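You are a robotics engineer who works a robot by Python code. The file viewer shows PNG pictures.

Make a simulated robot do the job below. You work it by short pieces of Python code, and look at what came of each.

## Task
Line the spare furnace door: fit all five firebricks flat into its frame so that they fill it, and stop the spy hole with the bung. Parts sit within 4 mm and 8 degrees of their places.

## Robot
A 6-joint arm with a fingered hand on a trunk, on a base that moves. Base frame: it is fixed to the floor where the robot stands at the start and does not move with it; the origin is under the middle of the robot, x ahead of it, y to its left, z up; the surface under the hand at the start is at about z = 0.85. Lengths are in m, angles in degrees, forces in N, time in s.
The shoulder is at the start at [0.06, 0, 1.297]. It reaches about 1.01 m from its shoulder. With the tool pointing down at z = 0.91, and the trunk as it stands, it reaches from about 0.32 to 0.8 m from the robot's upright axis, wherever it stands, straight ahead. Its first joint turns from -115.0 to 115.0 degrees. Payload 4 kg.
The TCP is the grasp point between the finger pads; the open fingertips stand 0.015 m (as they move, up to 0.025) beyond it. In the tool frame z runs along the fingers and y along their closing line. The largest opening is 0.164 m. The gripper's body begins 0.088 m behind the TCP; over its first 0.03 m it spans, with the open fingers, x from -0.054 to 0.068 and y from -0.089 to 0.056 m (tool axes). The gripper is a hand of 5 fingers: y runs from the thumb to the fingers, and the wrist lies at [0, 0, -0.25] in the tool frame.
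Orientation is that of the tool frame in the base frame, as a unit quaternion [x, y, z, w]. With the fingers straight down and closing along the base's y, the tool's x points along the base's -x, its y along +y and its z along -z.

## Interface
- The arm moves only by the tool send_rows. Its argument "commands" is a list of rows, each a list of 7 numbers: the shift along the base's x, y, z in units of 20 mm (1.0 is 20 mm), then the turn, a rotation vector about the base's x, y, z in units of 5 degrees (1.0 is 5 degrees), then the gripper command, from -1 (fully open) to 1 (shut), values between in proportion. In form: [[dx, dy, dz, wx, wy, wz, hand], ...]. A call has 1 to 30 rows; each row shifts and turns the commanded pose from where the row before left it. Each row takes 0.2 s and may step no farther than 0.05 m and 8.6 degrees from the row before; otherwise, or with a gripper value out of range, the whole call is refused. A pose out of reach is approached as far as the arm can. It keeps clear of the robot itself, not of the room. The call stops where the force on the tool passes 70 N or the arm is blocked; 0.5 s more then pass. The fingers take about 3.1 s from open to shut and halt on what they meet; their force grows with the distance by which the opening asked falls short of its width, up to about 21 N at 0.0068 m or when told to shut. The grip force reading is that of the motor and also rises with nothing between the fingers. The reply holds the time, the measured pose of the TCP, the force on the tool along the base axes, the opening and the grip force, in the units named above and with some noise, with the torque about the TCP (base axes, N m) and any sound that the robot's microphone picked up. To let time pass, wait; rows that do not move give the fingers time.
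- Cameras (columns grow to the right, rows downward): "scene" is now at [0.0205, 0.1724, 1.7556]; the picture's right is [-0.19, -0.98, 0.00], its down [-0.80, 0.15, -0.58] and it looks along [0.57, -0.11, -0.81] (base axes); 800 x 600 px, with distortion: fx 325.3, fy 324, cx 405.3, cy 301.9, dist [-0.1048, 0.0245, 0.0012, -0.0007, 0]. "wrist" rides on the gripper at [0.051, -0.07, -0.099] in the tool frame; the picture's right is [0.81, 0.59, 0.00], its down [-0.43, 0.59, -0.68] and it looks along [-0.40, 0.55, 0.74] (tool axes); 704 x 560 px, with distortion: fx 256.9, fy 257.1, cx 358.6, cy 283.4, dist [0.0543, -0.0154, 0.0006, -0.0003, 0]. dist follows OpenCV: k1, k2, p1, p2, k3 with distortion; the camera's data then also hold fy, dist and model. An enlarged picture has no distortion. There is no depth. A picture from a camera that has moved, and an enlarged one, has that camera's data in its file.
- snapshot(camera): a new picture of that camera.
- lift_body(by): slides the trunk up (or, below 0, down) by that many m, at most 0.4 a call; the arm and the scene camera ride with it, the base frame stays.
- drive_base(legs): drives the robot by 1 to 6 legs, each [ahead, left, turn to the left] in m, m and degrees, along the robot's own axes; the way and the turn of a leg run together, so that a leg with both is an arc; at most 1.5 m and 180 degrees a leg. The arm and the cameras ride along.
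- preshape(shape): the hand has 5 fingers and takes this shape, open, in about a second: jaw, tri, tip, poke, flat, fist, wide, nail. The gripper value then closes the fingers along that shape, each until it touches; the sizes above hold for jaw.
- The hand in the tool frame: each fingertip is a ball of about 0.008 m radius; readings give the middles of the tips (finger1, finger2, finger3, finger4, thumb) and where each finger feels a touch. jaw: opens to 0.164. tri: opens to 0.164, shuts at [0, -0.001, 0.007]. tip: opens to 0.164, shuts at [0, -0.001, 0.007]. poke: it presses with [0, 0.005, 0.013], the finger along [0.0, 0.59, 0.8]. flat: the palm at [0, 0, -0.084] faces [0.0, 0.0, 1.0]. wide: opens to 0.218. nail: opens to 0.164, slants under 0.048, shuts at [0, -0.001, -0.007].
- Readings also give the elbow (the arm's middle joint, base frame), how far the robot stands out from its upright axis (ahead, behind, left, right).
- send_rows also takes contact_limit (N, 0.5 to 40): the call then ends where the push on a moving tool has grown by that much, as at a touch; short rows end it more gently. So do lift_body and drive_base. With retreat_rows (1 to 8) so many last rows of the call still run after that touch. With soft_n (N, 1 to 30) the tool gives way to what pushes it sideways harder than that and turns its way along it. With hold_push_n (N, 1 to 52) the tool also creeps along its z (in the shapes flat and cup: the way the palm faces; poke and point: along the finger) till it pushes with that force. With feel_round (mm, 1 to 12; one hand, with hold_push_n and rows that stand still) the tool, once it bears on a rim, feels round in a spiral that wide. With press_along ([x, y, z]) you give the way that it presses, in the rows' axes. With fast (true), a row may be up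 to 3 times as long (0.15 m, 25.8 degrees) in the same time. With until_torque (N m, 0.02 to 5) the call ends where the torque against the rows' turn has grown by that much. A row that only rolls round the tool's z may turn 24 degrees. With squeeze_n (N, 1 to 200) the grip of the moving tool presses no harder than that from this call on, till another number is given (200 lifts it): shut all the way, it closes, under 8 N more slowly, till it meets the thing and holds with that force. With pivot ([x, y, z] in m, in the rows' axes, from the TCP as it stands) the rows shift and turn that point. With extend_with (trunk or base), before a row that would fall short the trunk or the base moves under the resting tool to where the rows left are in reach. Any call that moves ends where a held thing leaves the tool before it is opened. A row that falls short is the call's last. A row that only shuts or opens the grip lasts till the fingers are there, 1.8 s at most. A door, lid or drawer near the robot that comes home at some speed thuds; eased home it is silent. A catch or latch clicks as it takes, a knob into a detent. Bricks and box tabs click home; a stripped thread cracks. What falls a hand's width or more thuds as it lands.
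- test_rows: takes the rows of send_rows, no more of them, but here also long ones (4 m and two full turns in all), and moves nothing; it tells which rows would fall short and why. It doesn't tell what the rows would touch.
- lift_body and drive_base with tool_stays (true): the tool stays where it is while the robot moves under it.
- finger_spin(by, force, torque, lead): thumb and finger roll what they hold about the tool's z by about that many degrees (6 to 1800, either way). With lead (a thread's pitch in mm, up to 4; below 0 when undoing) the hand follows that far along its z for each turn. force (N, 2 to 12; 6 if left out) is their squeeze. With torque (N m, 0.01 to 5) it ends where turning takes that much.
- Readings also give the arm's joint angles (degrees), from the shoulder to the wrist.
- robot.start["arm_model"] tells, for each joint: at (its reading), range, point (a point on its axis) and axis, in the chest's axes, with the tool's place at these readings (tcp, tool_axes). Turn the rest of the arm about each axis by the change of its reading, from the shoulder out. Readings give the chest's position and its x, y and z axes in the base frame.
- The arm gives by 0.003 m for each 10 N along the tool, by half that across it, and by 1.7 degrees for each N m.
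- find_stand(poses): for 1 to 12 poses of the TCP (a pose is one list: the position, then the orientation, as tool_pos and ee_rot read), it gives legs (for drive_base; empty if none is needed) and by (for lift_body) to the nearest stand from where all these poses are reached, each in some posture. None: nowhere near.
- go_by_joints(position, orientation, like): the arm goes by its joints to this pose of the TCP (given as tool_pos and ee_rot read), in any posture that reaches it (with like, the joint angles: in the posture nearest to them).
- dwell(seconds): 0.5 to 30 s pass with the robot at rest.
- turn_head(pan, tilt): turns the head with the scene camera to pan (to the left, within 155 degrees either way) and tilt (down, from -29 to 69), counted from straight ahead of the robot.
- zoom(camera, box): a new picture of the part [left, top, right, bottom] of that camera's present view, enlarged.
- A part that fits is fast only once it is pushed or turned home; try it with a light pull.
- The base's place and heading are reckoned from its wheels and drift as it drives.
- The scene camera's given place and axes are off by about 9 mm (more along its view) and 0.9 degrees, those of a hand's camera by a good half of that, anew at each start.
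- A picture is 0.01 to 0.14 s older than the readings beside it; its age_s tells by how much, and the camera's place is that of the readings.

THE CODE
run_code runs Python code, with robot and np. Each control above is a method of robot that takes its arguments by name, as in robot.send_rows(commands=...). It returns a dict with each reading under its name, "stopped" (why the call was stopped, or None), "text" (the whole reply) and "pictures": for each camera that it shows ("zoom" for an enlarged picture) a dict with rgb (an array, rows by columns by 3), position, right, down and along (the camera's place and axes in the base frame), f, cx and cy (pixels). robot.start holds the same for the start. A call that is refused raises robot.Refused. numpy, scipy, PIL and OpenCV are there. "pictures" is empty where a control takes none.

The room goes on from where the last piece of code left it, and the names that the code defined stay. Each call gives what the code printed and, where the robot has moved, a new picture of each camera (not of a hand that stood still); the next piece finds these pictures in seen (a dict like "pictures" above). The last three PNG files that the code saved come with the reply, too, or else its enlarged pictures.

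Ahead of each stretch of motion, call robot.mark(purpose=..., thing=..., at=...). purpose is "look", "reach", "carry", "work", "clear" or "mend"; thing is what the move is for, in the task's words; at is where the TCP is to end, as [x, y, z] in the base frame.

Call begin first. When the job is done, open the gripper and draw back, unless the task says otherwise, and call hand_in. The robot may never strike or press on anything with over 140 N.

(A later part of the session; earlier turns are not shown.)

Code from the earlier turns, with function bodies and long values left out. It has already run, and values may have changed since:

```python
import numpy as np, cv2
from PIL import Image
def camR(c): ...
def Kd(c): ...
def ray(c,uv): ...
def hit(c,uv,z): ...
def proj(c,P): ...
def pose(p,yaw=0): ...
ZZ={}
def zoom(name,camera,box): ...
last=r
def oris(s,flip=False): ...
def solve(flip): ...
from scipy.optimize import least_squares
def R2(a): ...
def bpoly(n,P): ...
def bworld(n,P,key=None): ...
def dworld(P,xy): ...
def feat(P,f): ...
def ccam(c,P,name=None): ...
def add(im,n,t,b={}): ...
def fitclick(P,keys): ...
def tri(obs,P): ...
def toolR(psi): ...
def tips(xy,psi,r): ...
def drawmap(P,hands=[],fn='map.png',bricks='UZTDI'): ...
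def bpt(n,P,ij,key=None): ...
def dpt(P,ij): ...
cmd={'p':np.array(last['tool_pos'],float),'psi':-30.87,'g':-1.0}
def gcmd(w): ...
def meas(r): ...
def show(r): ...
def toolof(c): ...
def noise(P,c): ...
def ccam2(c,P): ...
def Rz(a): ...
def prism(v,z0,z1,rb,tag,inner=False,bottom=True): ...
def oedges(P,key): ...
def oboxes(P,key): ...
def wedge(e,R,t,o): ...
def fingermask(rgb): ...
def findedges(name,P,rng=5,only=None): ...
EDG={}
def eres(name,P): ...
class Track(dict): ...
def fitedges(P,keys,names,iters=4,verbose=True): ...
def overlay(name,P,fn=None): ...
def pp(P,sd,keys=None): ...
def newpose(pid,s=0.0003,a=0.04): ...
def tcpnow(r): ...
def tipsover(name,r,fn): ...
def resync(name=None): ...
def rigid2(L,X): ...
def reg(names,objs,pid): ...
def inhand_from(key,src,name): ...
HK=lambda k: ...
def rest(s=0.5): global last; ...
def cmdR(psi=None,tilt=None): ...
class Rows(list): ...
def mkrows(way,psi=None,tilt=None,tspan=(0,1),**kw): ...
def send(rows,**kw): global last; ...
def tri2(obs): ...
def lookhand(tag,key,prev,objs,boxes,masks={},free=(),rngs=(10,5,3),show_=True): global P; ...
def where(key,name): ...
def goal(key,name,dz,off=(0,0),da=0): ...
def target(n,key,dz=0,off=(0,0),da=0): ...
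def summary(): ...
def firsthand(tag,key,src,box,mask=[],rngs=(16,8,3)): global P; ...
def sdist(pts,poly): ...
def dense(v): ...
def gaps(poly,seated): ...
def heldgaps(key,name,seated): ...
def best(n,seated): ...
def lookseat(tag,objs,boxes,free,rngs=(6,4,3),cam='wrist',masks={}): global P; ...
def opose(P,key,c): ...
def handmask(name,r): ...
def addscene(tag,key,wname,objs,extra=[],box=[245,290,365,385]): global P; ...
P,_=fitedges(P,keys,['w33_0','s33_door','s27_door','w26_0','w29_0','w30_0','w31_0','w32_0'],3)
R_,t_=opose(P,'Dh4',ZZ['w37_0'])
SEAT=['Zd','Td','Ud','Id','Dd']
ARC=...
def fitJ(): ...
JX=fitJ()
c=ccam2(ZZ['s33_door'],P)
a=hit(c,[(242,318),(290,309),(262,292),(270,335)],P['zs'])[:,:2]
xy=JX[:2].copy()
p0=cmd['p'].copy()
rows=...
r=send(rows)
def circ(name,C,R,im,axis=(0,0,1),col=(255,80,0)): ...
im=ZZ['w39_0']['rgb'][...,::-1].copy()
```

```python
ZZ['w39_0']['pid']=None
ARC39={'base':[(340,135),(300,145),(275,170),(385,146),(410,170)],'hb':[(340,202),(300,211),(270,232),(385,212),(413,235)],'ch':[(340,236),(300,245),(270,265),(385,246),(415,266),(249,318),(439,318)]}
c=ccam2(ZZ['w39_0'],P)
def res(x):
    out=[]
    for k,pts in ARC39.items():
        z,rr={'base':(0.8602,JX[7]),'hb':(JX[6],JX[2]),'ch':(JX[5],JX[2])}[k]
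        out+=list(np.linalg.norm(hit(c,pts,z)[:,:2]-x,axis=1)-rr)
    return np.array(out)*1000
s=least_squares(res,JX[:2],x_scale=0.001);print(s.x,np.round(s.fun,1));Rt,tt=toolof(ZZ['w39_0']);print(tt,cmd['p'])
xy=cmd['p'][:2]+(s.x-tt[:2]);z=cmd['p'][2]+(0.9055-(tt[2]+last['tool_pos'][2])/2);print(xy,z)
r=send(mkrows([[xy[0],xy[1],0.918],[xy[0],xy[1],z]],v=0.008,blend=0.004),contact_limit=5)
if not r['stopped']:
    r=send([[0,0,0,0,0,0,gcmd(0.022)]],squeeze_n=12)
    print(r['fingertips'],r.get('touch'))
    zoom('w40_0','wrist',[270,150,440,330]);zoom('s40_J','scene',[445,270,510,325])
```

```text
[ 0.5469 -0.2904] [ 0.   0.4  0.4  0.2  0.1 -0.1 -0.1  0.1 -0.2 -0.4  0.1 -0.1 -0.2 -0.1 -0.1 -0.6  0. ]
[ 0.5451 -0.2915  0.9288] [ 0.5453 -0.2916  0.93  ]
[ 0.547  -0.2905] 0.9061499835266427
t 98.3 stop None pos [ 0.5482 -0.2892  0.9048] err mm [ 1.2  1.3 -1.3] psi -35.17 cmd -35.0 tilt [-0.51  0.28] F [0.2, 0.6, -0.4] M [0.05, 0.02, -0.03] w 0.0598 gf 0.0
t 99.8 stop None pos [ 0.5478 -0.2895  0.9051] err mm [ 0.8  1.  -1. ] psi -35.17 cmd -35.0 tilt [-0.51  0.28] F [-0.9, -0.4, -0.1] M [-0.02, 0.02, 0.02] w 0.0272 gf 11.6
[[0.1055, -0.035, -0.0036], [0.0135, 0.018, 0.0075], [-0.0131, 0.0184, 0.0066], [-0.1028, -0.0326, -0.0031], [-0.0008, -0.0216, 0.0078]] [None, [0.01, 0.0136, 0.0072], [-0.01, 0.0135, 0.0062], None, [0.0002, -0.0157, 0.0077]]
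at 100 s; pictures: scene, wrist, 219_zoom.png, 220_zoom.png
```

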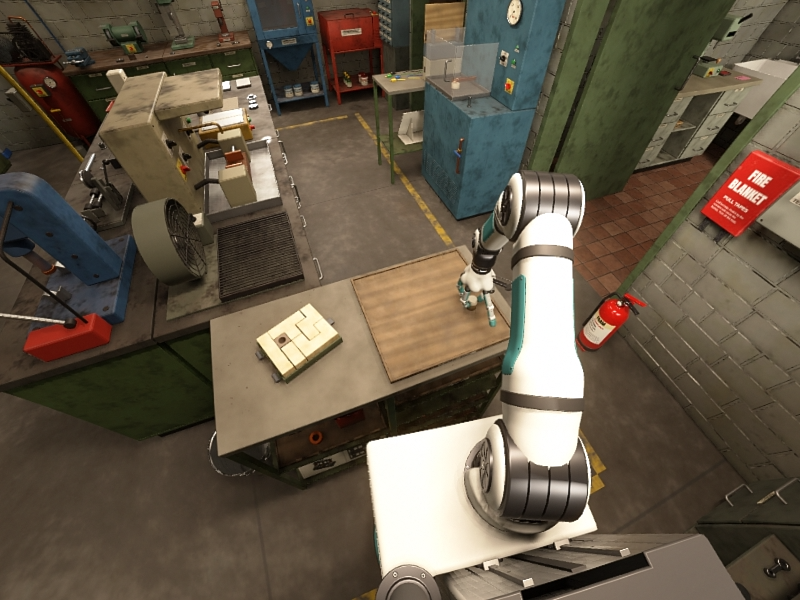

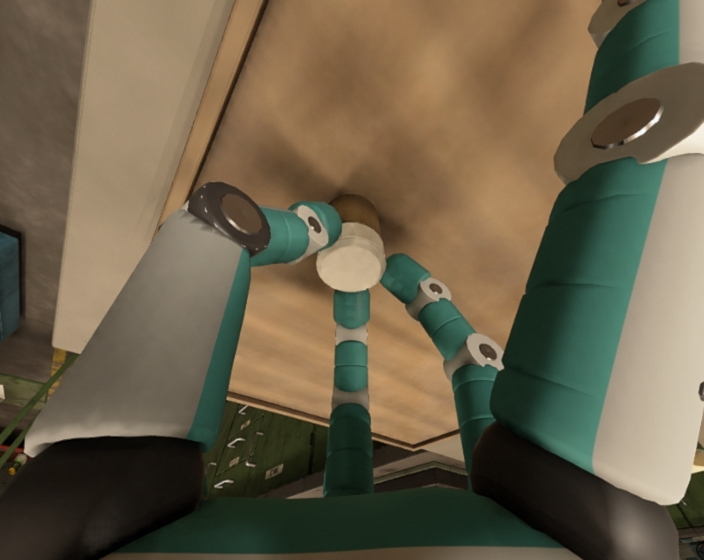

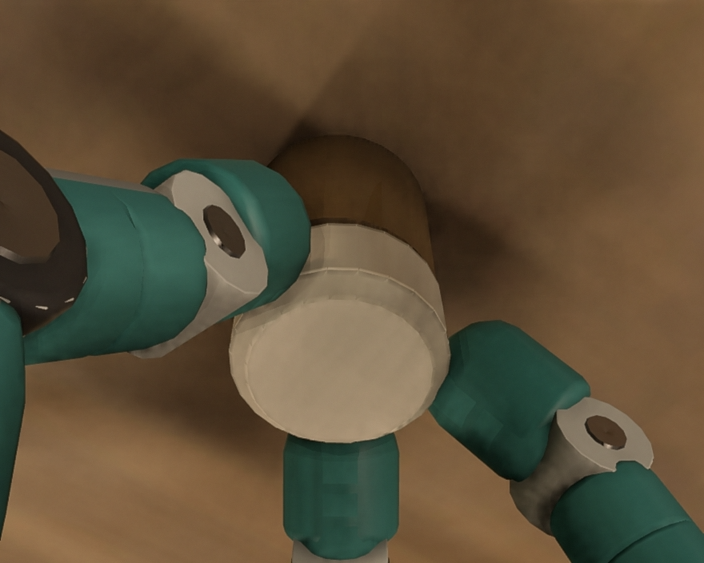

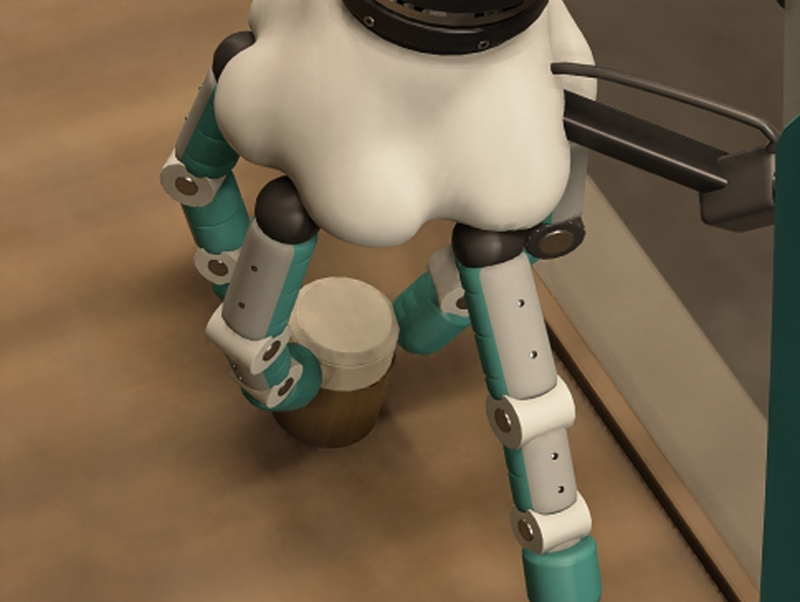

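```python
hole=dworld(P,[P['sx'],P['sy']])
robot.mark(purpose='carry',thing='bung',at=[float(hole[0]),float(hole[1]),0.917])
r=send(mkrows([cmd['p']+[0,0,0.018]],v=0.006),contact_limit=8);print(r['fingertips'],r.get('touch'))
zoom('w41_0','wrist',[270,130,440,310]);zoom('s41_J','scene',[445,270,510,325])
```

```text
t 101.1 stop None pos [ 0.5482 -0.2906  0.9241] err mm [ 1.2 -0.1 -0. ] psi -35.17 cmd -35.0 tilt [-0.66  0.21] F [0.4, -1.3, -0.1] M [-0.04, 0.07, 0.01] w 0.0274 gf 12.3
[[0.0899, -0.0291, 0.003], [0.0135, 0.018, 0.0075], [-0.0125, 0.0176, 0.007], [-0.0993, -0.0312, 0.0], [-0.0008, -0.0216, 0.0078]] [None, [0.0099, 0.0137, 0.0071], [-0.0094, 0.0141, 0.0066], None, [-0.0006, -0.0157, 0.0073]]
at 101 s; pictures: scene, wrist, 223_zoom.png, 224_zoom.png
```

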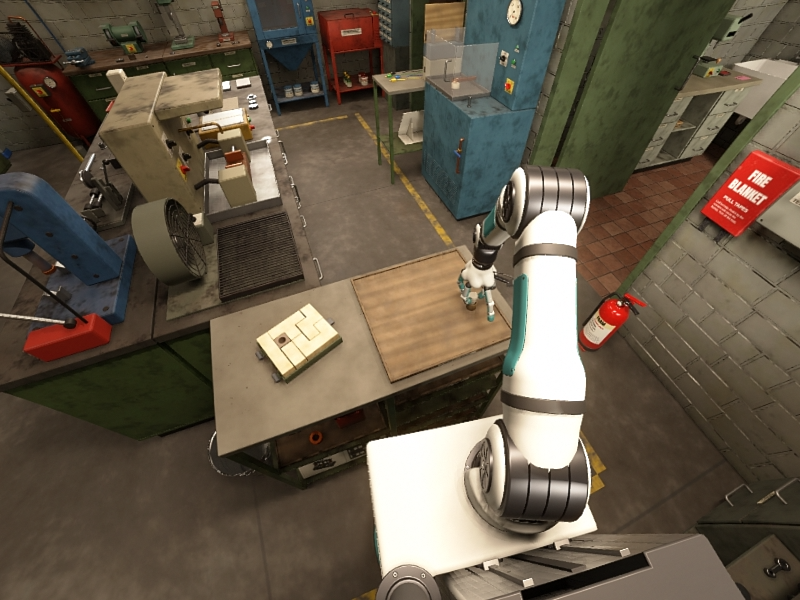

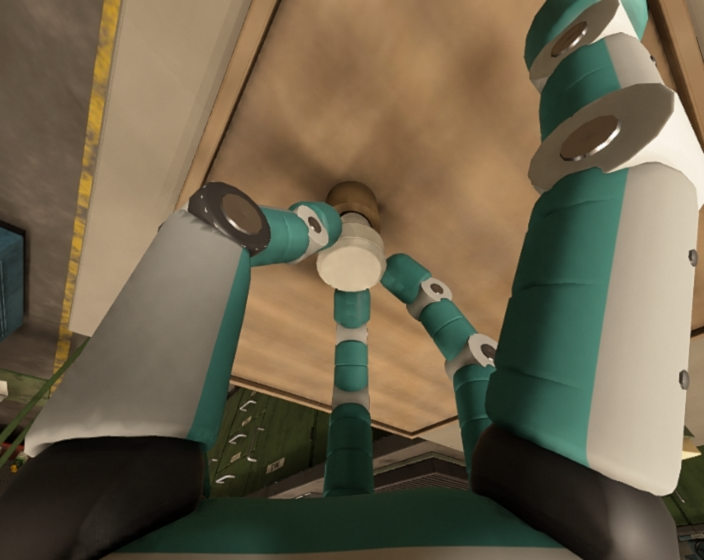

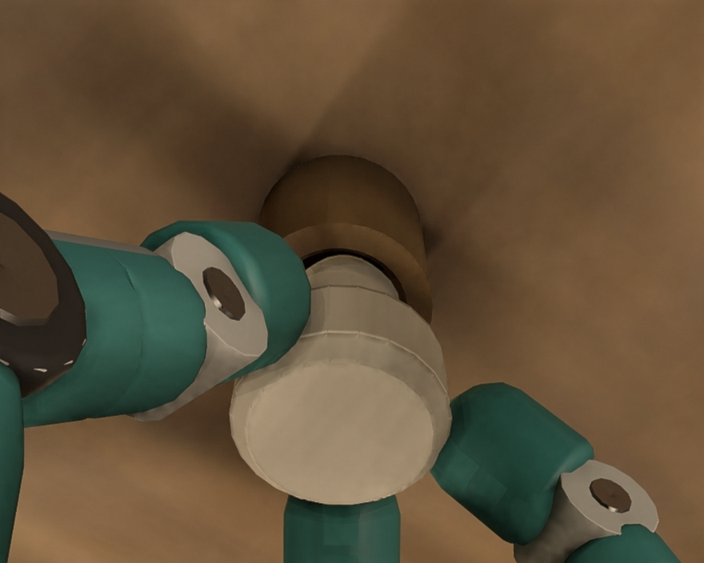

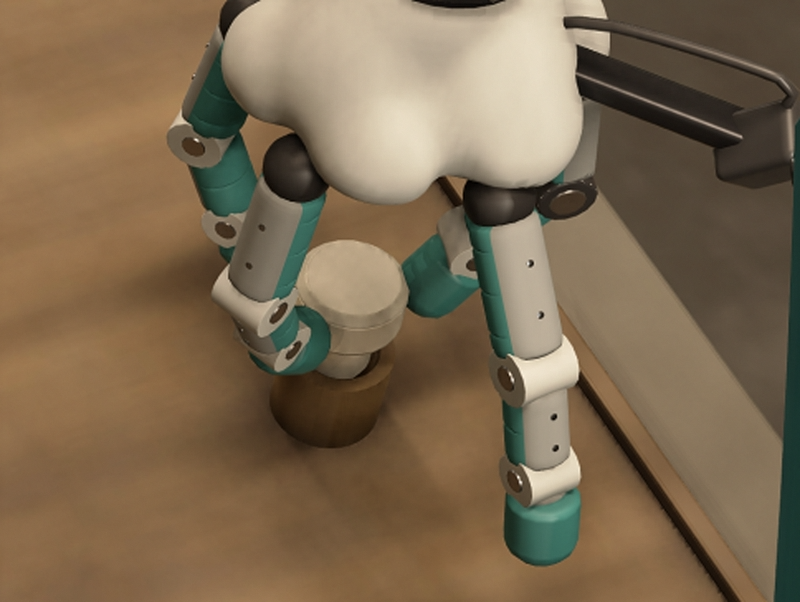

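```python
p0=cmd['p'].copy();tp=np.r_[hole+[-0.001,0.0005],0.955]
rows=mkrows([[p0[0],p0[1],0.985],[tp[0],tp[1],0.985],tp],psi=0,v=0.04,pspan=(0.15,0.9),blend=0.026)
print(len(rows),robot.test_rows(commands=list(rows))['text'].split('\n')[0]);print(np.round(np.array(rows)[:4,:3],2))
r=send(rows);print(r['fingertips'])
zoom('w42_1','wrist',[280,140,430,310]);zoom('s42_1','scene',[255,305,320,362])
lookseat('w42',['door']+SEAT,[[170,10,560,380]],[],rngs=(8,5,3),masks={0:[[(270,230),(400,230),(400,440),(270,440)]]})
for k in ('w42_1','s42_1'): Image.fromarray(ZZ[k]['rgb']).save(k+'.png')
```

```text
20 every row is in reach
[[0.   0.   0.46]
 [0.   0.   1.12]
 [0.37 0.72 1.41]
 [0.9  1.75 0.06]]
t 106.3 stop None pos [0.8267 0.2572 0.9534] err mm [-1.2  1.1 -1.6] psi -0.11 cmd 0.0 tilt [-0.57  0.  ] F [0.1, -0.9, -0.5] M [0.02, 0.01, -0.02] w 0.0284 gf 11.7
[[0.0885, -0.0289, 0.0045], [0.0135, 0.018, 0.0075], [-0.0129, 0.0187, 0.006], [-0.0993, -0.0312, 0.0], [-0.0008, -0.0216, 0.0078]]
at 106 s; pictures: scene, wrist, ov_w42_0.png, w42_1.png, s42_1.png
```

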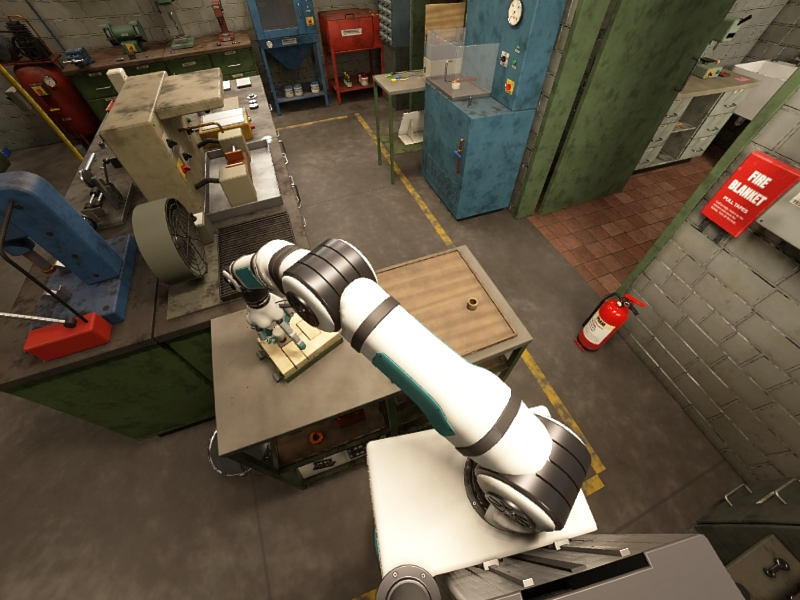

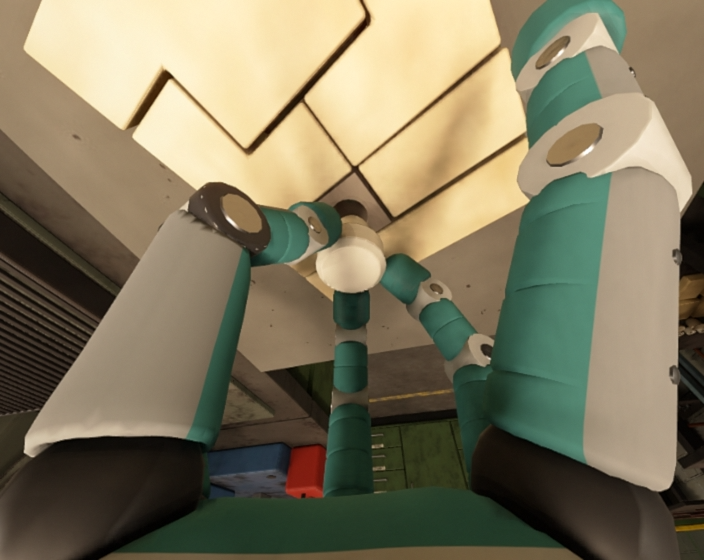

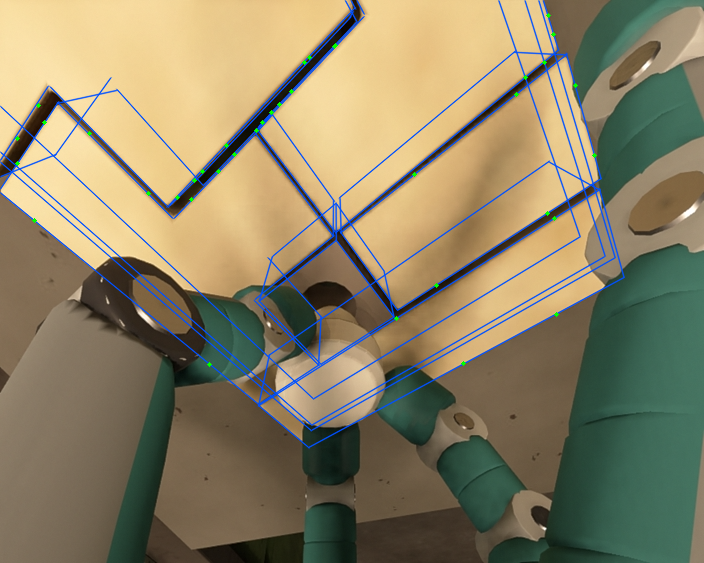

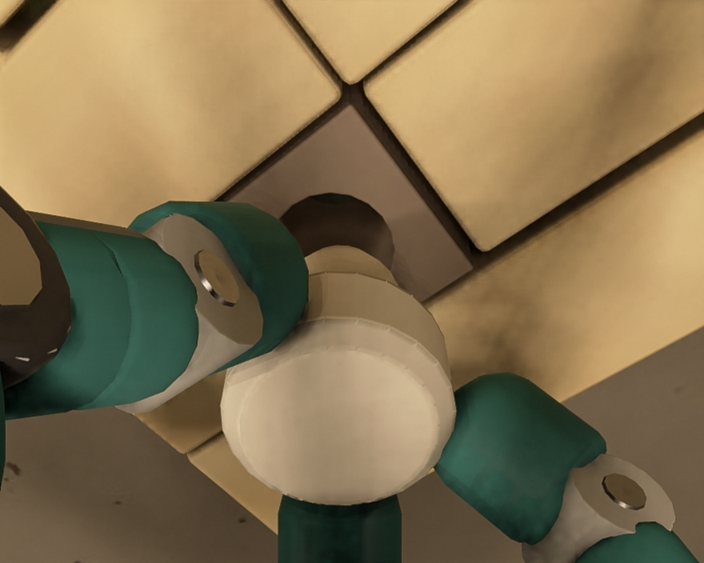

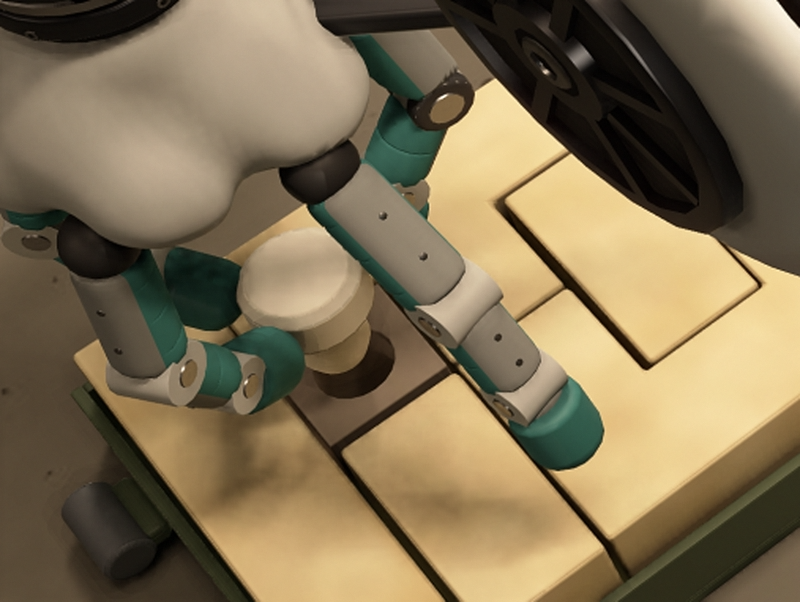

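```python
ZZ['w42_1']['pid']='w42';reg(['s42_1'],['door']+SEAT,'s42');ZZ['s42_1']['mask']=[[(0,0),(800,0),(800,300),(620,230),(470,120),(440,200),(620,420),(560,480),(400,330),(250,430),(80,400),(0,260)]]
for rng in (6,3):
    EDG['s42_1']=findedges('s42_1',P,rng);P,_=fitedges(P,['s42n'+a for a in 'xyzabc'],['s42_1'],3,verbose=False)
A2={'w42_1':{'hole':[(281,215),(300,201),(330,193),(362,200),(385,220),(395,245),(393,265)],'tip':[(307,257),(325,248),(345,245),(368,252),(388,268)],'hb':[(308,277),(340,272),(380,279),(415,298),(440,330)],
'ch':[(300,322),(345,317),(385,325),(420,345),(445,375),(456,410),(221,410),(228,375)],'top':[(345,347),(300,355),(262,378),(243,410),(385,355),(420,380),(440,420)]},
's42_1':{'hole':[(314,378),(330,394),(352,398),(378,388),(393,366),(392,342),(380,331)],'tip':[(308,367),(325,374),(345,373),(362,360)],'hb':[(305,352),(330,348),(355,330),(371,305)],'ch':[(240,285),(255,315),(290,331),(325,325),(352,303),(362,280)],'top':[(245,270),(262,295),(295,305),(330,292),(350,262),(330,235),(300,227),(265,240)]}}
def fitB(A,x0):
    def res(x):
        C=x[:3];ax=np.r_[np.radians(x[3:5]),1];ax/=np.linalg.norm(ax);L,Rtip,Rh,hx,hy=x[5:10];out=[]
        for n,a in A.items():
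            c=ccam2(ZZ[n],P);o=c['position']
            for k,pts in a.items():
                v=ray(c,pts)
                if k=='hole': cen=np.r_[hole+[hx,hy],P['zs']];nn=np.array([0,0,1.]);rr=Rh
                else:
                    d,rr={'top':(0,0.0144),'ch':(0.0028,0.017),'hb':(0.0158,0.017),'tip':(0.0158+L,Rtip)}[k];cen=C-ax*d;nn=ax
                X=o+v*(((cen-o)@nn)/(v@nn))[:,None];out+=list((np.linalg.norm(X-cen,axis=1)-rr)/0.0003)
        return out+[hx/0.0005,hy/0.0005,x[3]/3,x[4]/3]
    s=least_squares(res,x0,x_scale=[.001,.001,.001,1,1,.001,.001,.001,.001,.001]);x=s.x;ax=np.r_[np.radians(x[3:5]),1];ax/=np.linalg.norm(ax)
    h=np.r_[hole+x[8:10],P['zs']]
    print('top',np.round((x[:3]-h)*1000,1),'head bottom',np.round((x[:3]-ax*0.0158-h)*1000,1),'tip',np.round((x[:3]-ax*(0.0158+x[5])-h)*1000,1),'lean',np.round(x[3:5],1),'L,Rtip,Rhole,hole off',np.round(x[5:]*1000,1),'rms',np.std(s.fun).round(2))
    return x
BX=fitB(A2,[0.827,0.257,0.955,0,0,0.022,0.01,0.012,0,0])
```

```text
top [-2.5 -0.3 55.9] head bottom [-2.   0.6 40.2] tip [-1.3  2.2 13. ] lean [-1.6 -3.3] L,Rtip,Rhole,hole off [27.2  8.9 11.6 -0.1 -0.2] rms 2.41
at 106 s; pictures: none, as the robot has not moved
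```

```python
def drawB(x,names,sc=2,crop={}):
    ax=np.r_[np.radians(x[3:5]),1];ax/=np.linalg.norm(ax)
    for n in names:
        im=ZZ[n]['rgb'][...,::-1].copy()
        for d,rr in ((0,0.0144),(0.0028,0.017),(0.0158,0.017),(0.0158+x[5],x[6])): circ(n,x[:3]-ax*d,rr,im,ax)
        circ(n,np.r_[hole+x[8:10],P['zs']],x[7],im,col=(0,0,255))
        cv2.imwrite('b_'+n+'.png',im)
zoom('w42_2','wrist',[305,185,400,300]);zoom('s42_2','scene',[270,320,292,342])
ZZ['w42_2']['pid']='w42';ZZ['s42_2']['pid']='s42'
drawB(BX,['w42_2','s42_2']);Image.fromarray(ZZ['s42_2']['rgb']).save('raw.png')
```

```text
at 106 s; pictures: b_w42_2.png, b_s42_2.png, raw.png
```

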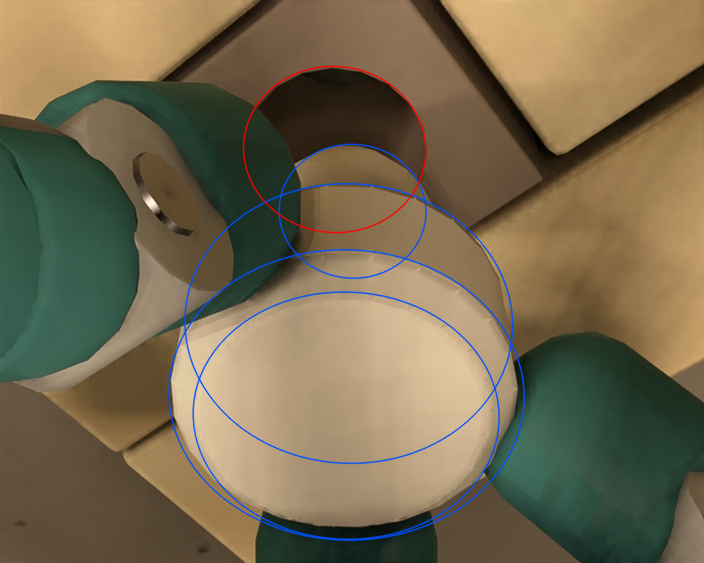

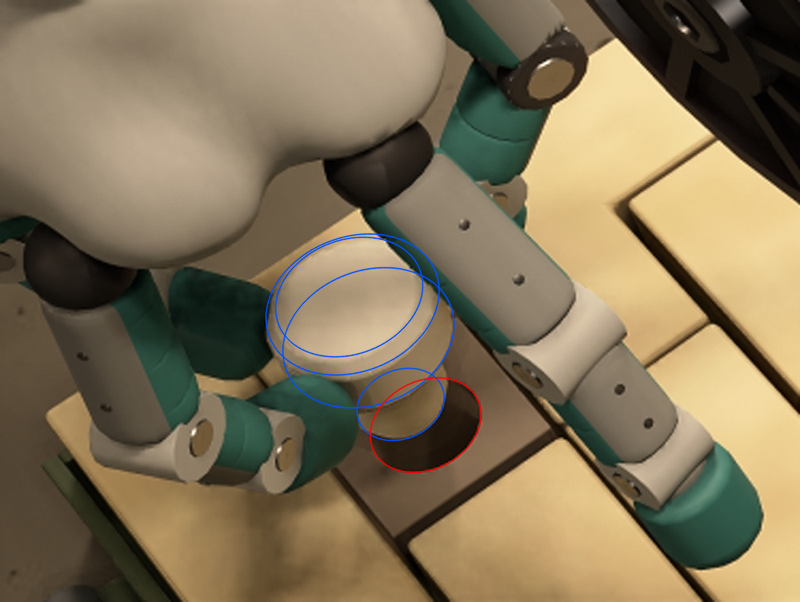

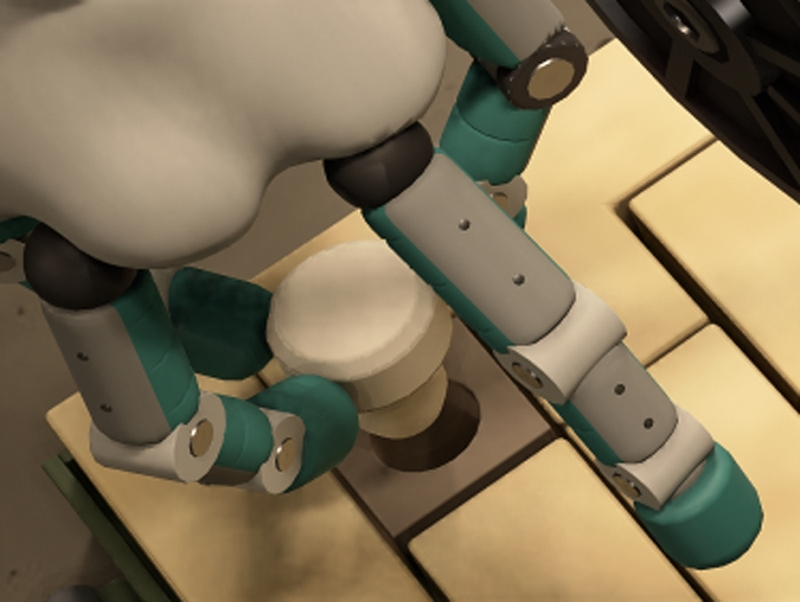

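```python
A3={'w42_2':{'hole':[(258,105),(290,79),(333,68),(380,80),(410,108),(425,150),(421,178)],'tip':[(297,163),(322,150),(350,145),(382,151),(408,168)],'hb':[(301,192),(345,185),(400,190),(450,215),(485,252)],
'ch':[(292,260),(345,251),(400,257),(455,283),(495,325),(517,385),(171,385),(180,340)],'top':[(345,298),(290,305),(240,330),(205,370),(196,410),(400,304),(450,332),(485,375),(492,420),(347,526),(290,518),(410,515)]},
's42_2':{'hole':[(371,437),(385,462),(415,472),(450,462),(475,435),(480,410),(470,390),(450,380)],'tip':[(360,427),(380,437),(400,438),(425,427),(441,405)],'hb':[(360,409),(395,402),(425,383),(445,355),(453,325)],
'ch':[(267,325),(278,358),(310,376),(345,379),(385,368),(415,345),(433,315)],'top':[(280,320),(292,346),(325,359),(365,352),(400,330),(418,295),(370,240),(330,245),(297,270)]}}
def fitB2(A,x0,fix=None):
    def res(x):
        C=x[:3];ax=np.r_[np.radians(x[3:5]),1];ax/=np.linalg.norm(ax);L,Rtip,Rh,hx,hy,Rt_,R,dc,dh=x[5:];out=[]
        for n,a in A.items():
            c=ccam2(ZZ[n],P);o=c['position']
            for k,pts in a.items():
                v=ray(c,pts)
                if k=='hole': cen=np.r_[hole+[hx,hy],P['zs']];nn=np.array([0,0,1.]);rr=Rh
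                else:
                    d,rr={'top':(0,Rt_),'ch':(dc,R),'hb':(dh,R),'tip':(dh+L,Rtip)}[k];cen=C-ax*d;nn=ax
                X=o+v*(((cen-o)@nn)/(v@nn))[:,None];out+=list((np.linalg.norm(X-cen,axis=1)-rr)/0.00025)
        out+=[hx/0.0005,hy/0.0005,x[3]/4,x[4]/4,(dh-0.0158)/0.0007]
        if fix is not None: out+=list((x[5:]-fix[5:])/0.00005)
        return out
    s=least_squares(res,x0,x_scale=[.001,.001,.001,1,1]+[.001]*9);x=s.x;ax=np.r_[np.radians(x[3:5]),1];ax/=np.linalg.norm(ax)
    h=np.r_[hole+x[8:10],P['zs']]
    print('top',np.round((x[:3]-h)*1000,1),'head bottom',np.round((x[:3]-ax*x[13]-h)*1000,1),'tip',np.round((x[:3]-ax*(x[13]+x[5])-h)*1000,1),'lean',np.round(x[3:5],1),'\nL,Rtip,Rhole,hx,hy,Rtop,R,dc,dh',np.round(x[5:]*1000,1),'rms',np.std(s.fun).round(2))
    print('sd',np.round(np.sqrt(np.diag(np.linalg.inv(s.jac.T@s.jac)))*np.r_[1000,1000,1000,1,1,[1000]*9],2))
    return x
BX=fitB2(A3,np.r_[BX[:10],0.014,0.0165,0.003,0.0158])
def drawB(x,names):
    ax=np.r_[np.radians(x[3:5]),1];ax/=np.linalg.norm(ax)
    for n in names:
        im=ZZ[n]['rgb'][...,::-1].copy()
        for d,rr in ((0,x[10]),(x[12],x[11]),(x[13],x[11]),(x[13]+x[5],x[6])): circ(n,x[:3]-ax*d,rr,im,ax)
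        circ(n,np.r_[hole+x[8:10],P['zs']],x[7],im,col=(0,0,255))
        cv2.imwrite('b_'+n+'.png',im)
drawB(BX,['w42_2','s42_2'])
Rt,tt=toolof(ZZ['w42_2']);Q,q=noise(P,ZZ['w42_2']);tcp=Q@tt+q;print('tcp',tcp,(Q@Rt).T@(BX[:3]-tcp))
```

```text
top [-1.8  0.3 54.3] head bottom [-1.4  0.9 38.5] tip [-0.9  1.9 14.2] lean [-1.2 -2.2] 
L,Rtip,Rhole,hx,hy,Rtop,R,dc,dh [24.3  9.3 11.4 -0.2 -0.1 14.  16.8  3.3 15.9] rms 0.88
sd [0.11 0.07 0.15 0.39 0.2  0.64 0.24 0.08 0.12 0.09 0.07 0.09 0.24 0.24]
tcp [0.828  0.257  0.9532] [ 0.0011 -0.0012 -0.0024]
at 106 s; pictures: b_w42_2.png, b_s42_2.png
```

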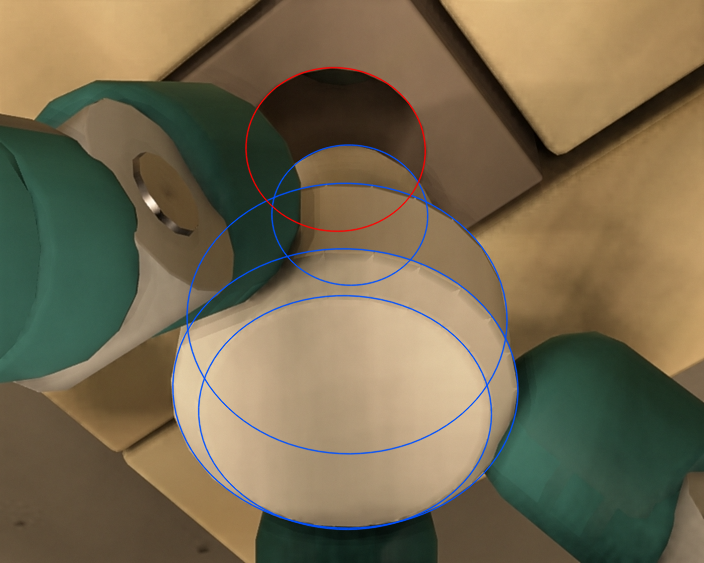

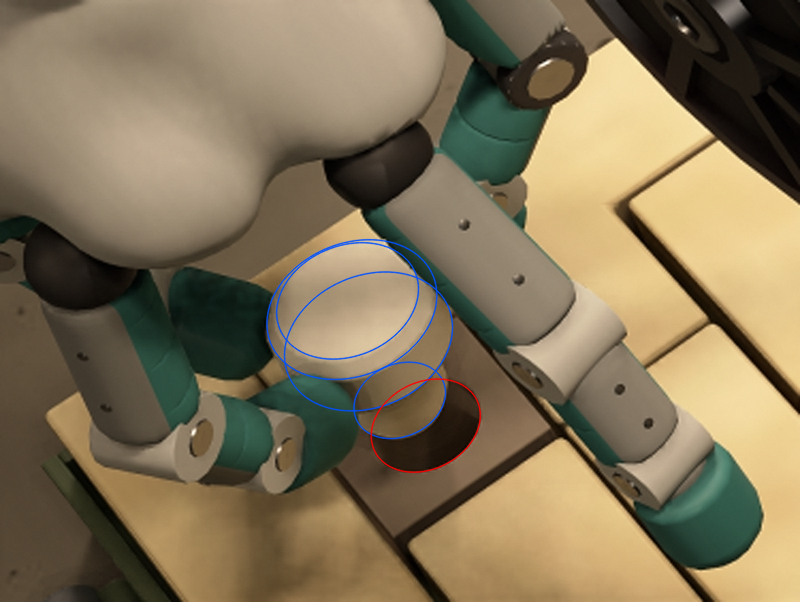

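```python
tp=cmd['p']+[0.0011,-0.0015,-0.034]
r=send(mkrows([tp+[0,0,0.028],tp],v=0.005,blend=0.002),contact_limit=3);print(r['fingertips'],r.get('touch'))
zoom('w43_2','wrist',[295,175,410,310]);zoom('s43_2','scene',[262,315,305,355])
lookseat('w43',['door']+SEAT,[[170,10,560,380]],[],rngs=(8,5,3),masks={0:[[(270,230),(400,230),(400,440),(270,440)]]})
Rt2,tt2=toolof(ZZ['w43_0']);Q2,q2=noise(P,ZZ['w43_0']);tcp2=Q2@tt2+q2;print('moved',np.round((tcp2-tcp)*1000,1))
for k in ('w43_2','s43_2'): Image.fromarray(ZZ[k]['rgb']).save(k+'.png')
```

```text
t 108.8 stop None pos [0.8284 0.2558 0.9194] err mm [-0.6  1.2 -1.6] psi 0.0 cmd 0.0 tilt [-0.57  0.  ] F [0.0, 0.5, -0.8] M [0.02, -0.01, 0.04] w 0.0283 gf 12.4
[[0.0885, -0.0289, 0.0045], [0.0135, 0.018, 0.0075], [-0.0129, 0.0187, 0.006], [-0.0993, -0.0312, 0.0], [-0.0008, -0.0216, 0.0078]] [None, [0.01, 0.0139, 0.0073], [-0.0103, 0.0143, 0.0061], None, [-0.0001, -0.0153, 0.0073]]
moved [  0.8  -0.8 -33.9]
at 109 s; pictures: scene, wrist, ov_w43_0.png, w43_2.png, s43_2.png
```

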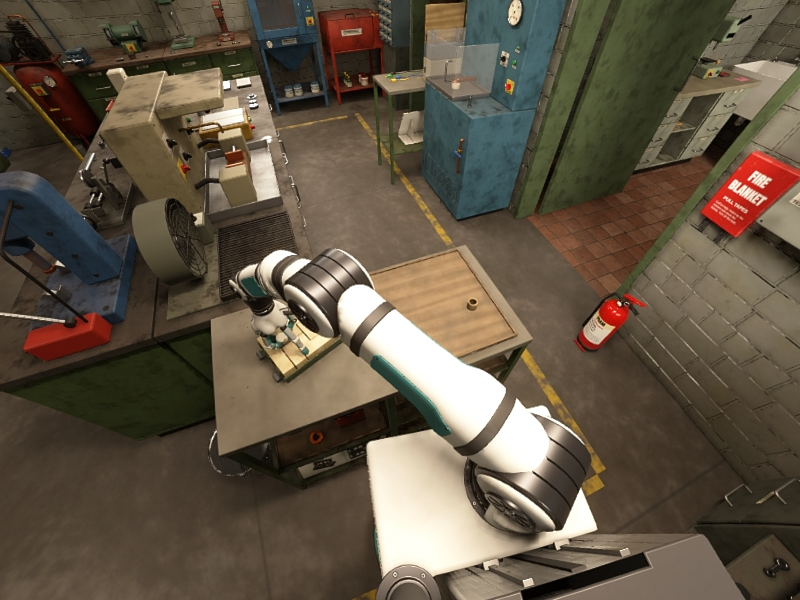

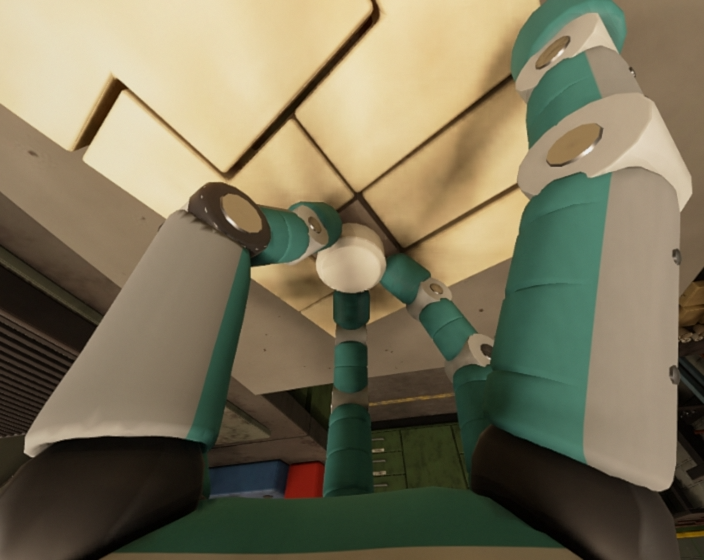

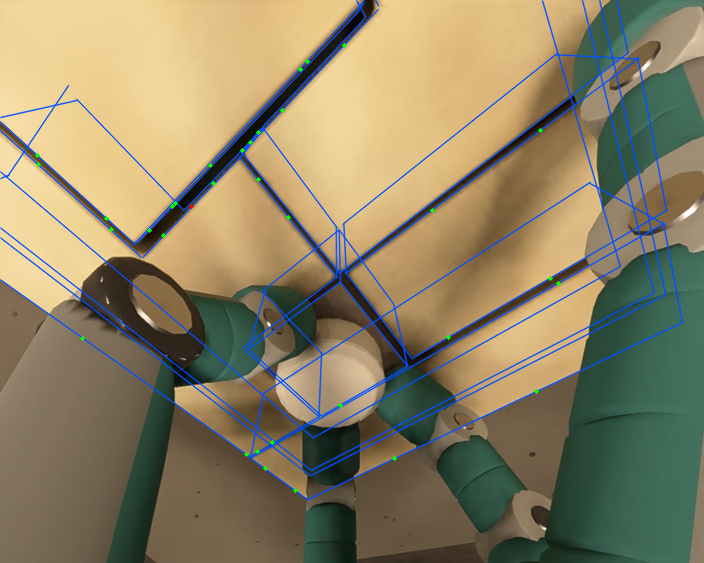

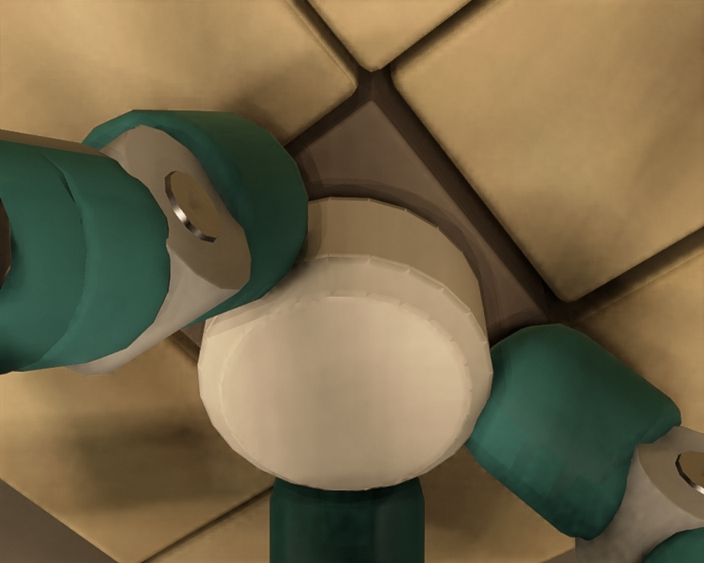

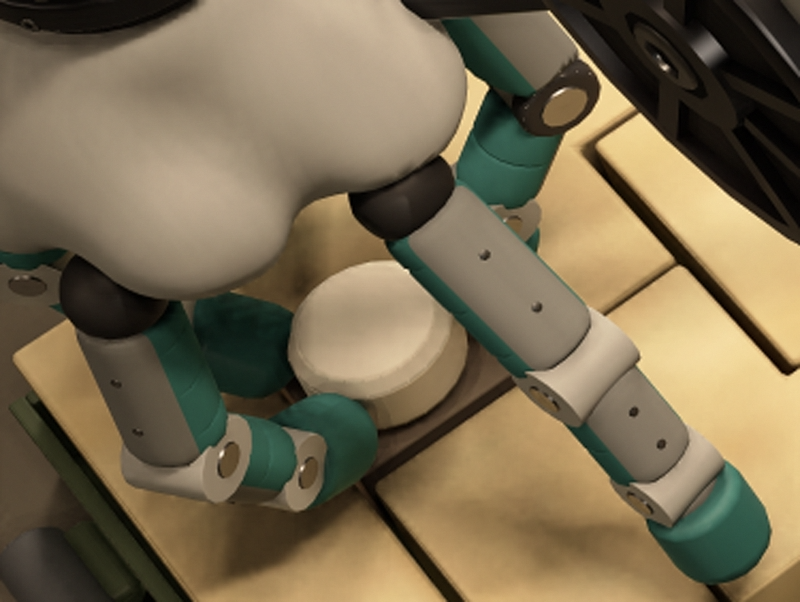

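```python
robot.mark(purpose='clear',thing='bung',at=[float(cmd['p'][0]),float(cmd['p'][1]),1.0])
r=send([[0,0,0.04,0,0,0,gcmd(0.046)],[0,0,0,0,0,0,gcmd(0.054)]],squeeze_n=200);print(r['fingertips'],r.get('touch'))
zoom('w44_2','wrist',[295,175,410,310]);zoom('s44_2','scene',[262,315,305,355])
lookseat('w44',['door']+SEAT,[[170,10,560,380]],[],rngs=(8,5,3),masks={0:[[(270,230),(400,230),(400,440),(270,440)]]})
ZZ['w44_2']['pid']='w44';ZZ['s44_2']['pid']='s42'
XS=BX.copy();XS[:3]=np.r_[hole,P['zs']+BX[13]];XS[3:5]=0
drawB(XS,['w44_2','s44_2'])
```

```text
t 110.7 stop None pos [0.8287 0.2554 0.9216] err mm [-0.3  0.8 -0.2] psi 0.0 cmd 0.0 tilt [-0.57  0.  ] F [0.2, 0.2, 0.1] M [0.01, -0.02, 0.0] w 0.0548 gf 0.1
[[0.1126, -0.0363, -0.0104], [0.0205, 0.0294, 0.0068], [-0.0213, 0.0273, 0.0061], [-0.1115, -0.0357, -0.0087], [0.0003, -0.035, 0.0058]] None
at 111 s; pictures: scene, wrist, ov_w44_0.png, b_w44_2.png, b_s44_2.png
```

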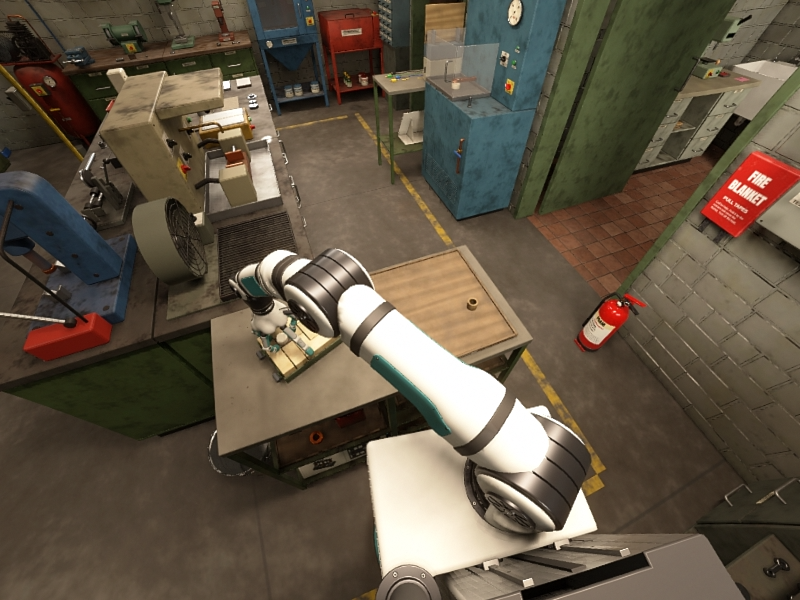

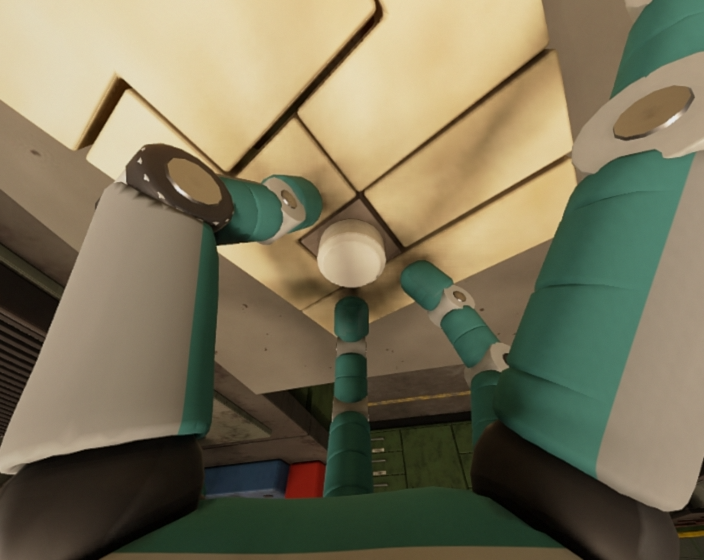

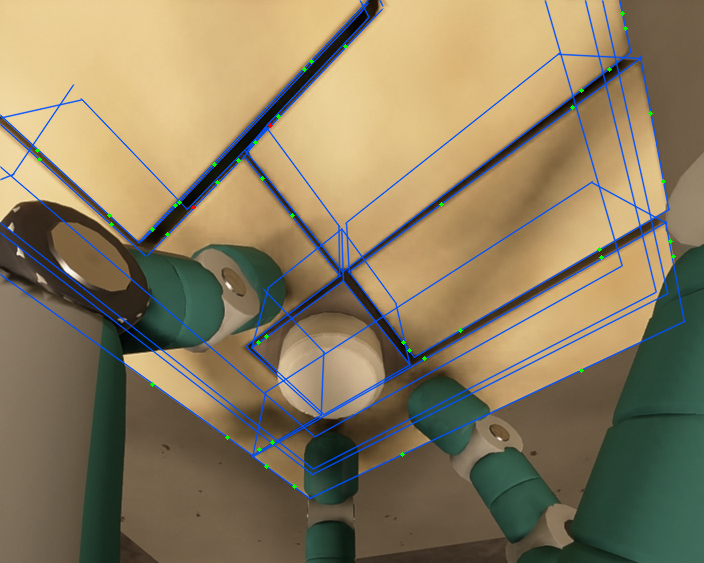

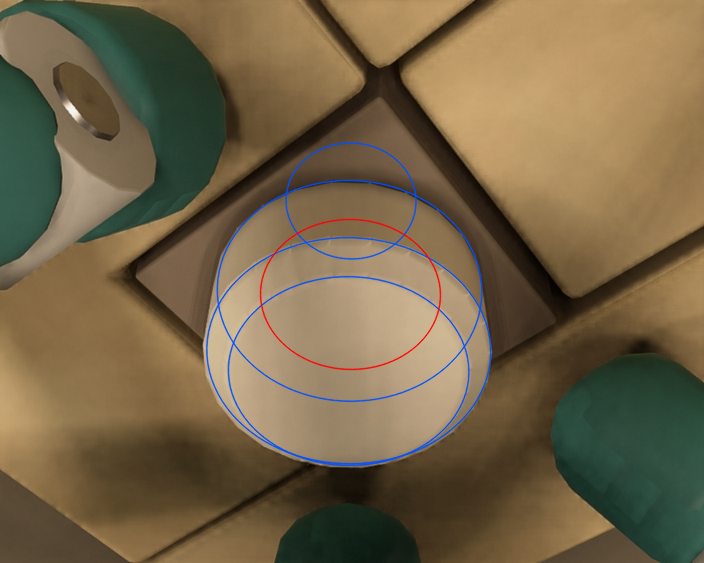

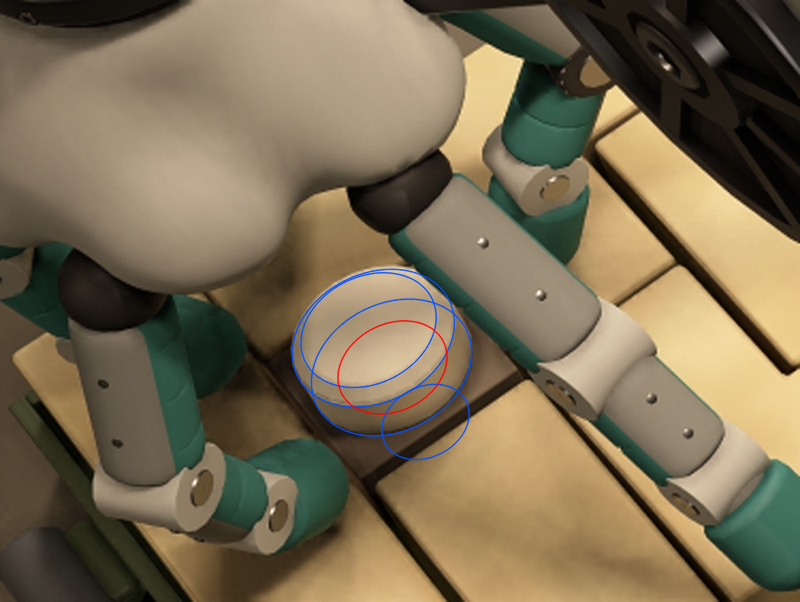

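```python
p0=cmd['p'].copy();end=[0.60,0.02,1.06]
robot.mark(purpose='clear',thing='bung',at=end)
r=send(mkrows([[p0[0],p0[1],0.99],end],psi=-15,w=0.164,v=0.04,pspan=(0.2,1),gspan=(0.2,0.9),blend=0.035))
zoom('s45_door','scene',[245,290,365,385]);zoom('s45_all','scene',[200,230,540,470])
reg(['s45_door'],['door']+SEAT,'s45');ZZ['s45_door']['mask']=[[(215,245),(300,245),(300,345),(215,345)]]
Q=dict(P)
for rng in (5,3):
    EDG['s45_door']=findedges('s45_door',Q,rng);Q,_=fitedges(Q,['s45n'+a for a in 'xyzabc']+[k+a for k in SEAT for a in 'xya'],['s45_door'],3,verbose=False)
P=Q
for k in SEAT: where(k,'s45_door')
print('door shift in this picture',[round(P['s45n'+a]*1000,1) for a in 'xyz'],[round(P['s45n'+a],2) for a in 'abc'])
print('stand',proj(ccam2(dict(ZZ['s45_all'],pid=None),P),[JX[0],JX[1],0.89]))
```

```text
t 113.8 stop None pos [0.5987 0.0214 1.0605] err mm [-1.3  1.4  0.5] psi -15.06 cmd -15.0 tilt [-0.34  0.05] F [-0.7, -0.4, 0.3] M [0.0, 0.0, 0.0] w 0.1259 gf 0.2
Zd top [-0.   -1.06  0.  ] bottom [-0.   -1.06 -0.  ] rot [0.   0.   0.34]
Td top [-0.94  0.47  0.  ] bottom [-0.94  0.47 -0.  ] rot [0.   0.   0.07]
Ud top [ 0.77 -0.41  0.  ] bottom [ 0.77 -0.41 -0.  ] rot [0.   0.   0.55]
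Id top [ 0.01 -0.14  0.  ] bottom [ 0.01 -0.14 -0.  ] rot [ 0.    0.   -0.52]
Dd top [-1.19 -0.72  0.  ] bottom [-1.19 -0.72 -0.  ] rot [ 0.    0.   -0.12]
door shift in this picture [np.float64(1.6), np.float64(-0.1), np.float64(-1.4)] [np.float64(0.02), np.float64(0.03), np.float64(-0.01)]
stand [[636.6182 184.4031]]
at 114 s; pictures: scene, wrist, 245_zoom.png, 246_zoom.png
```

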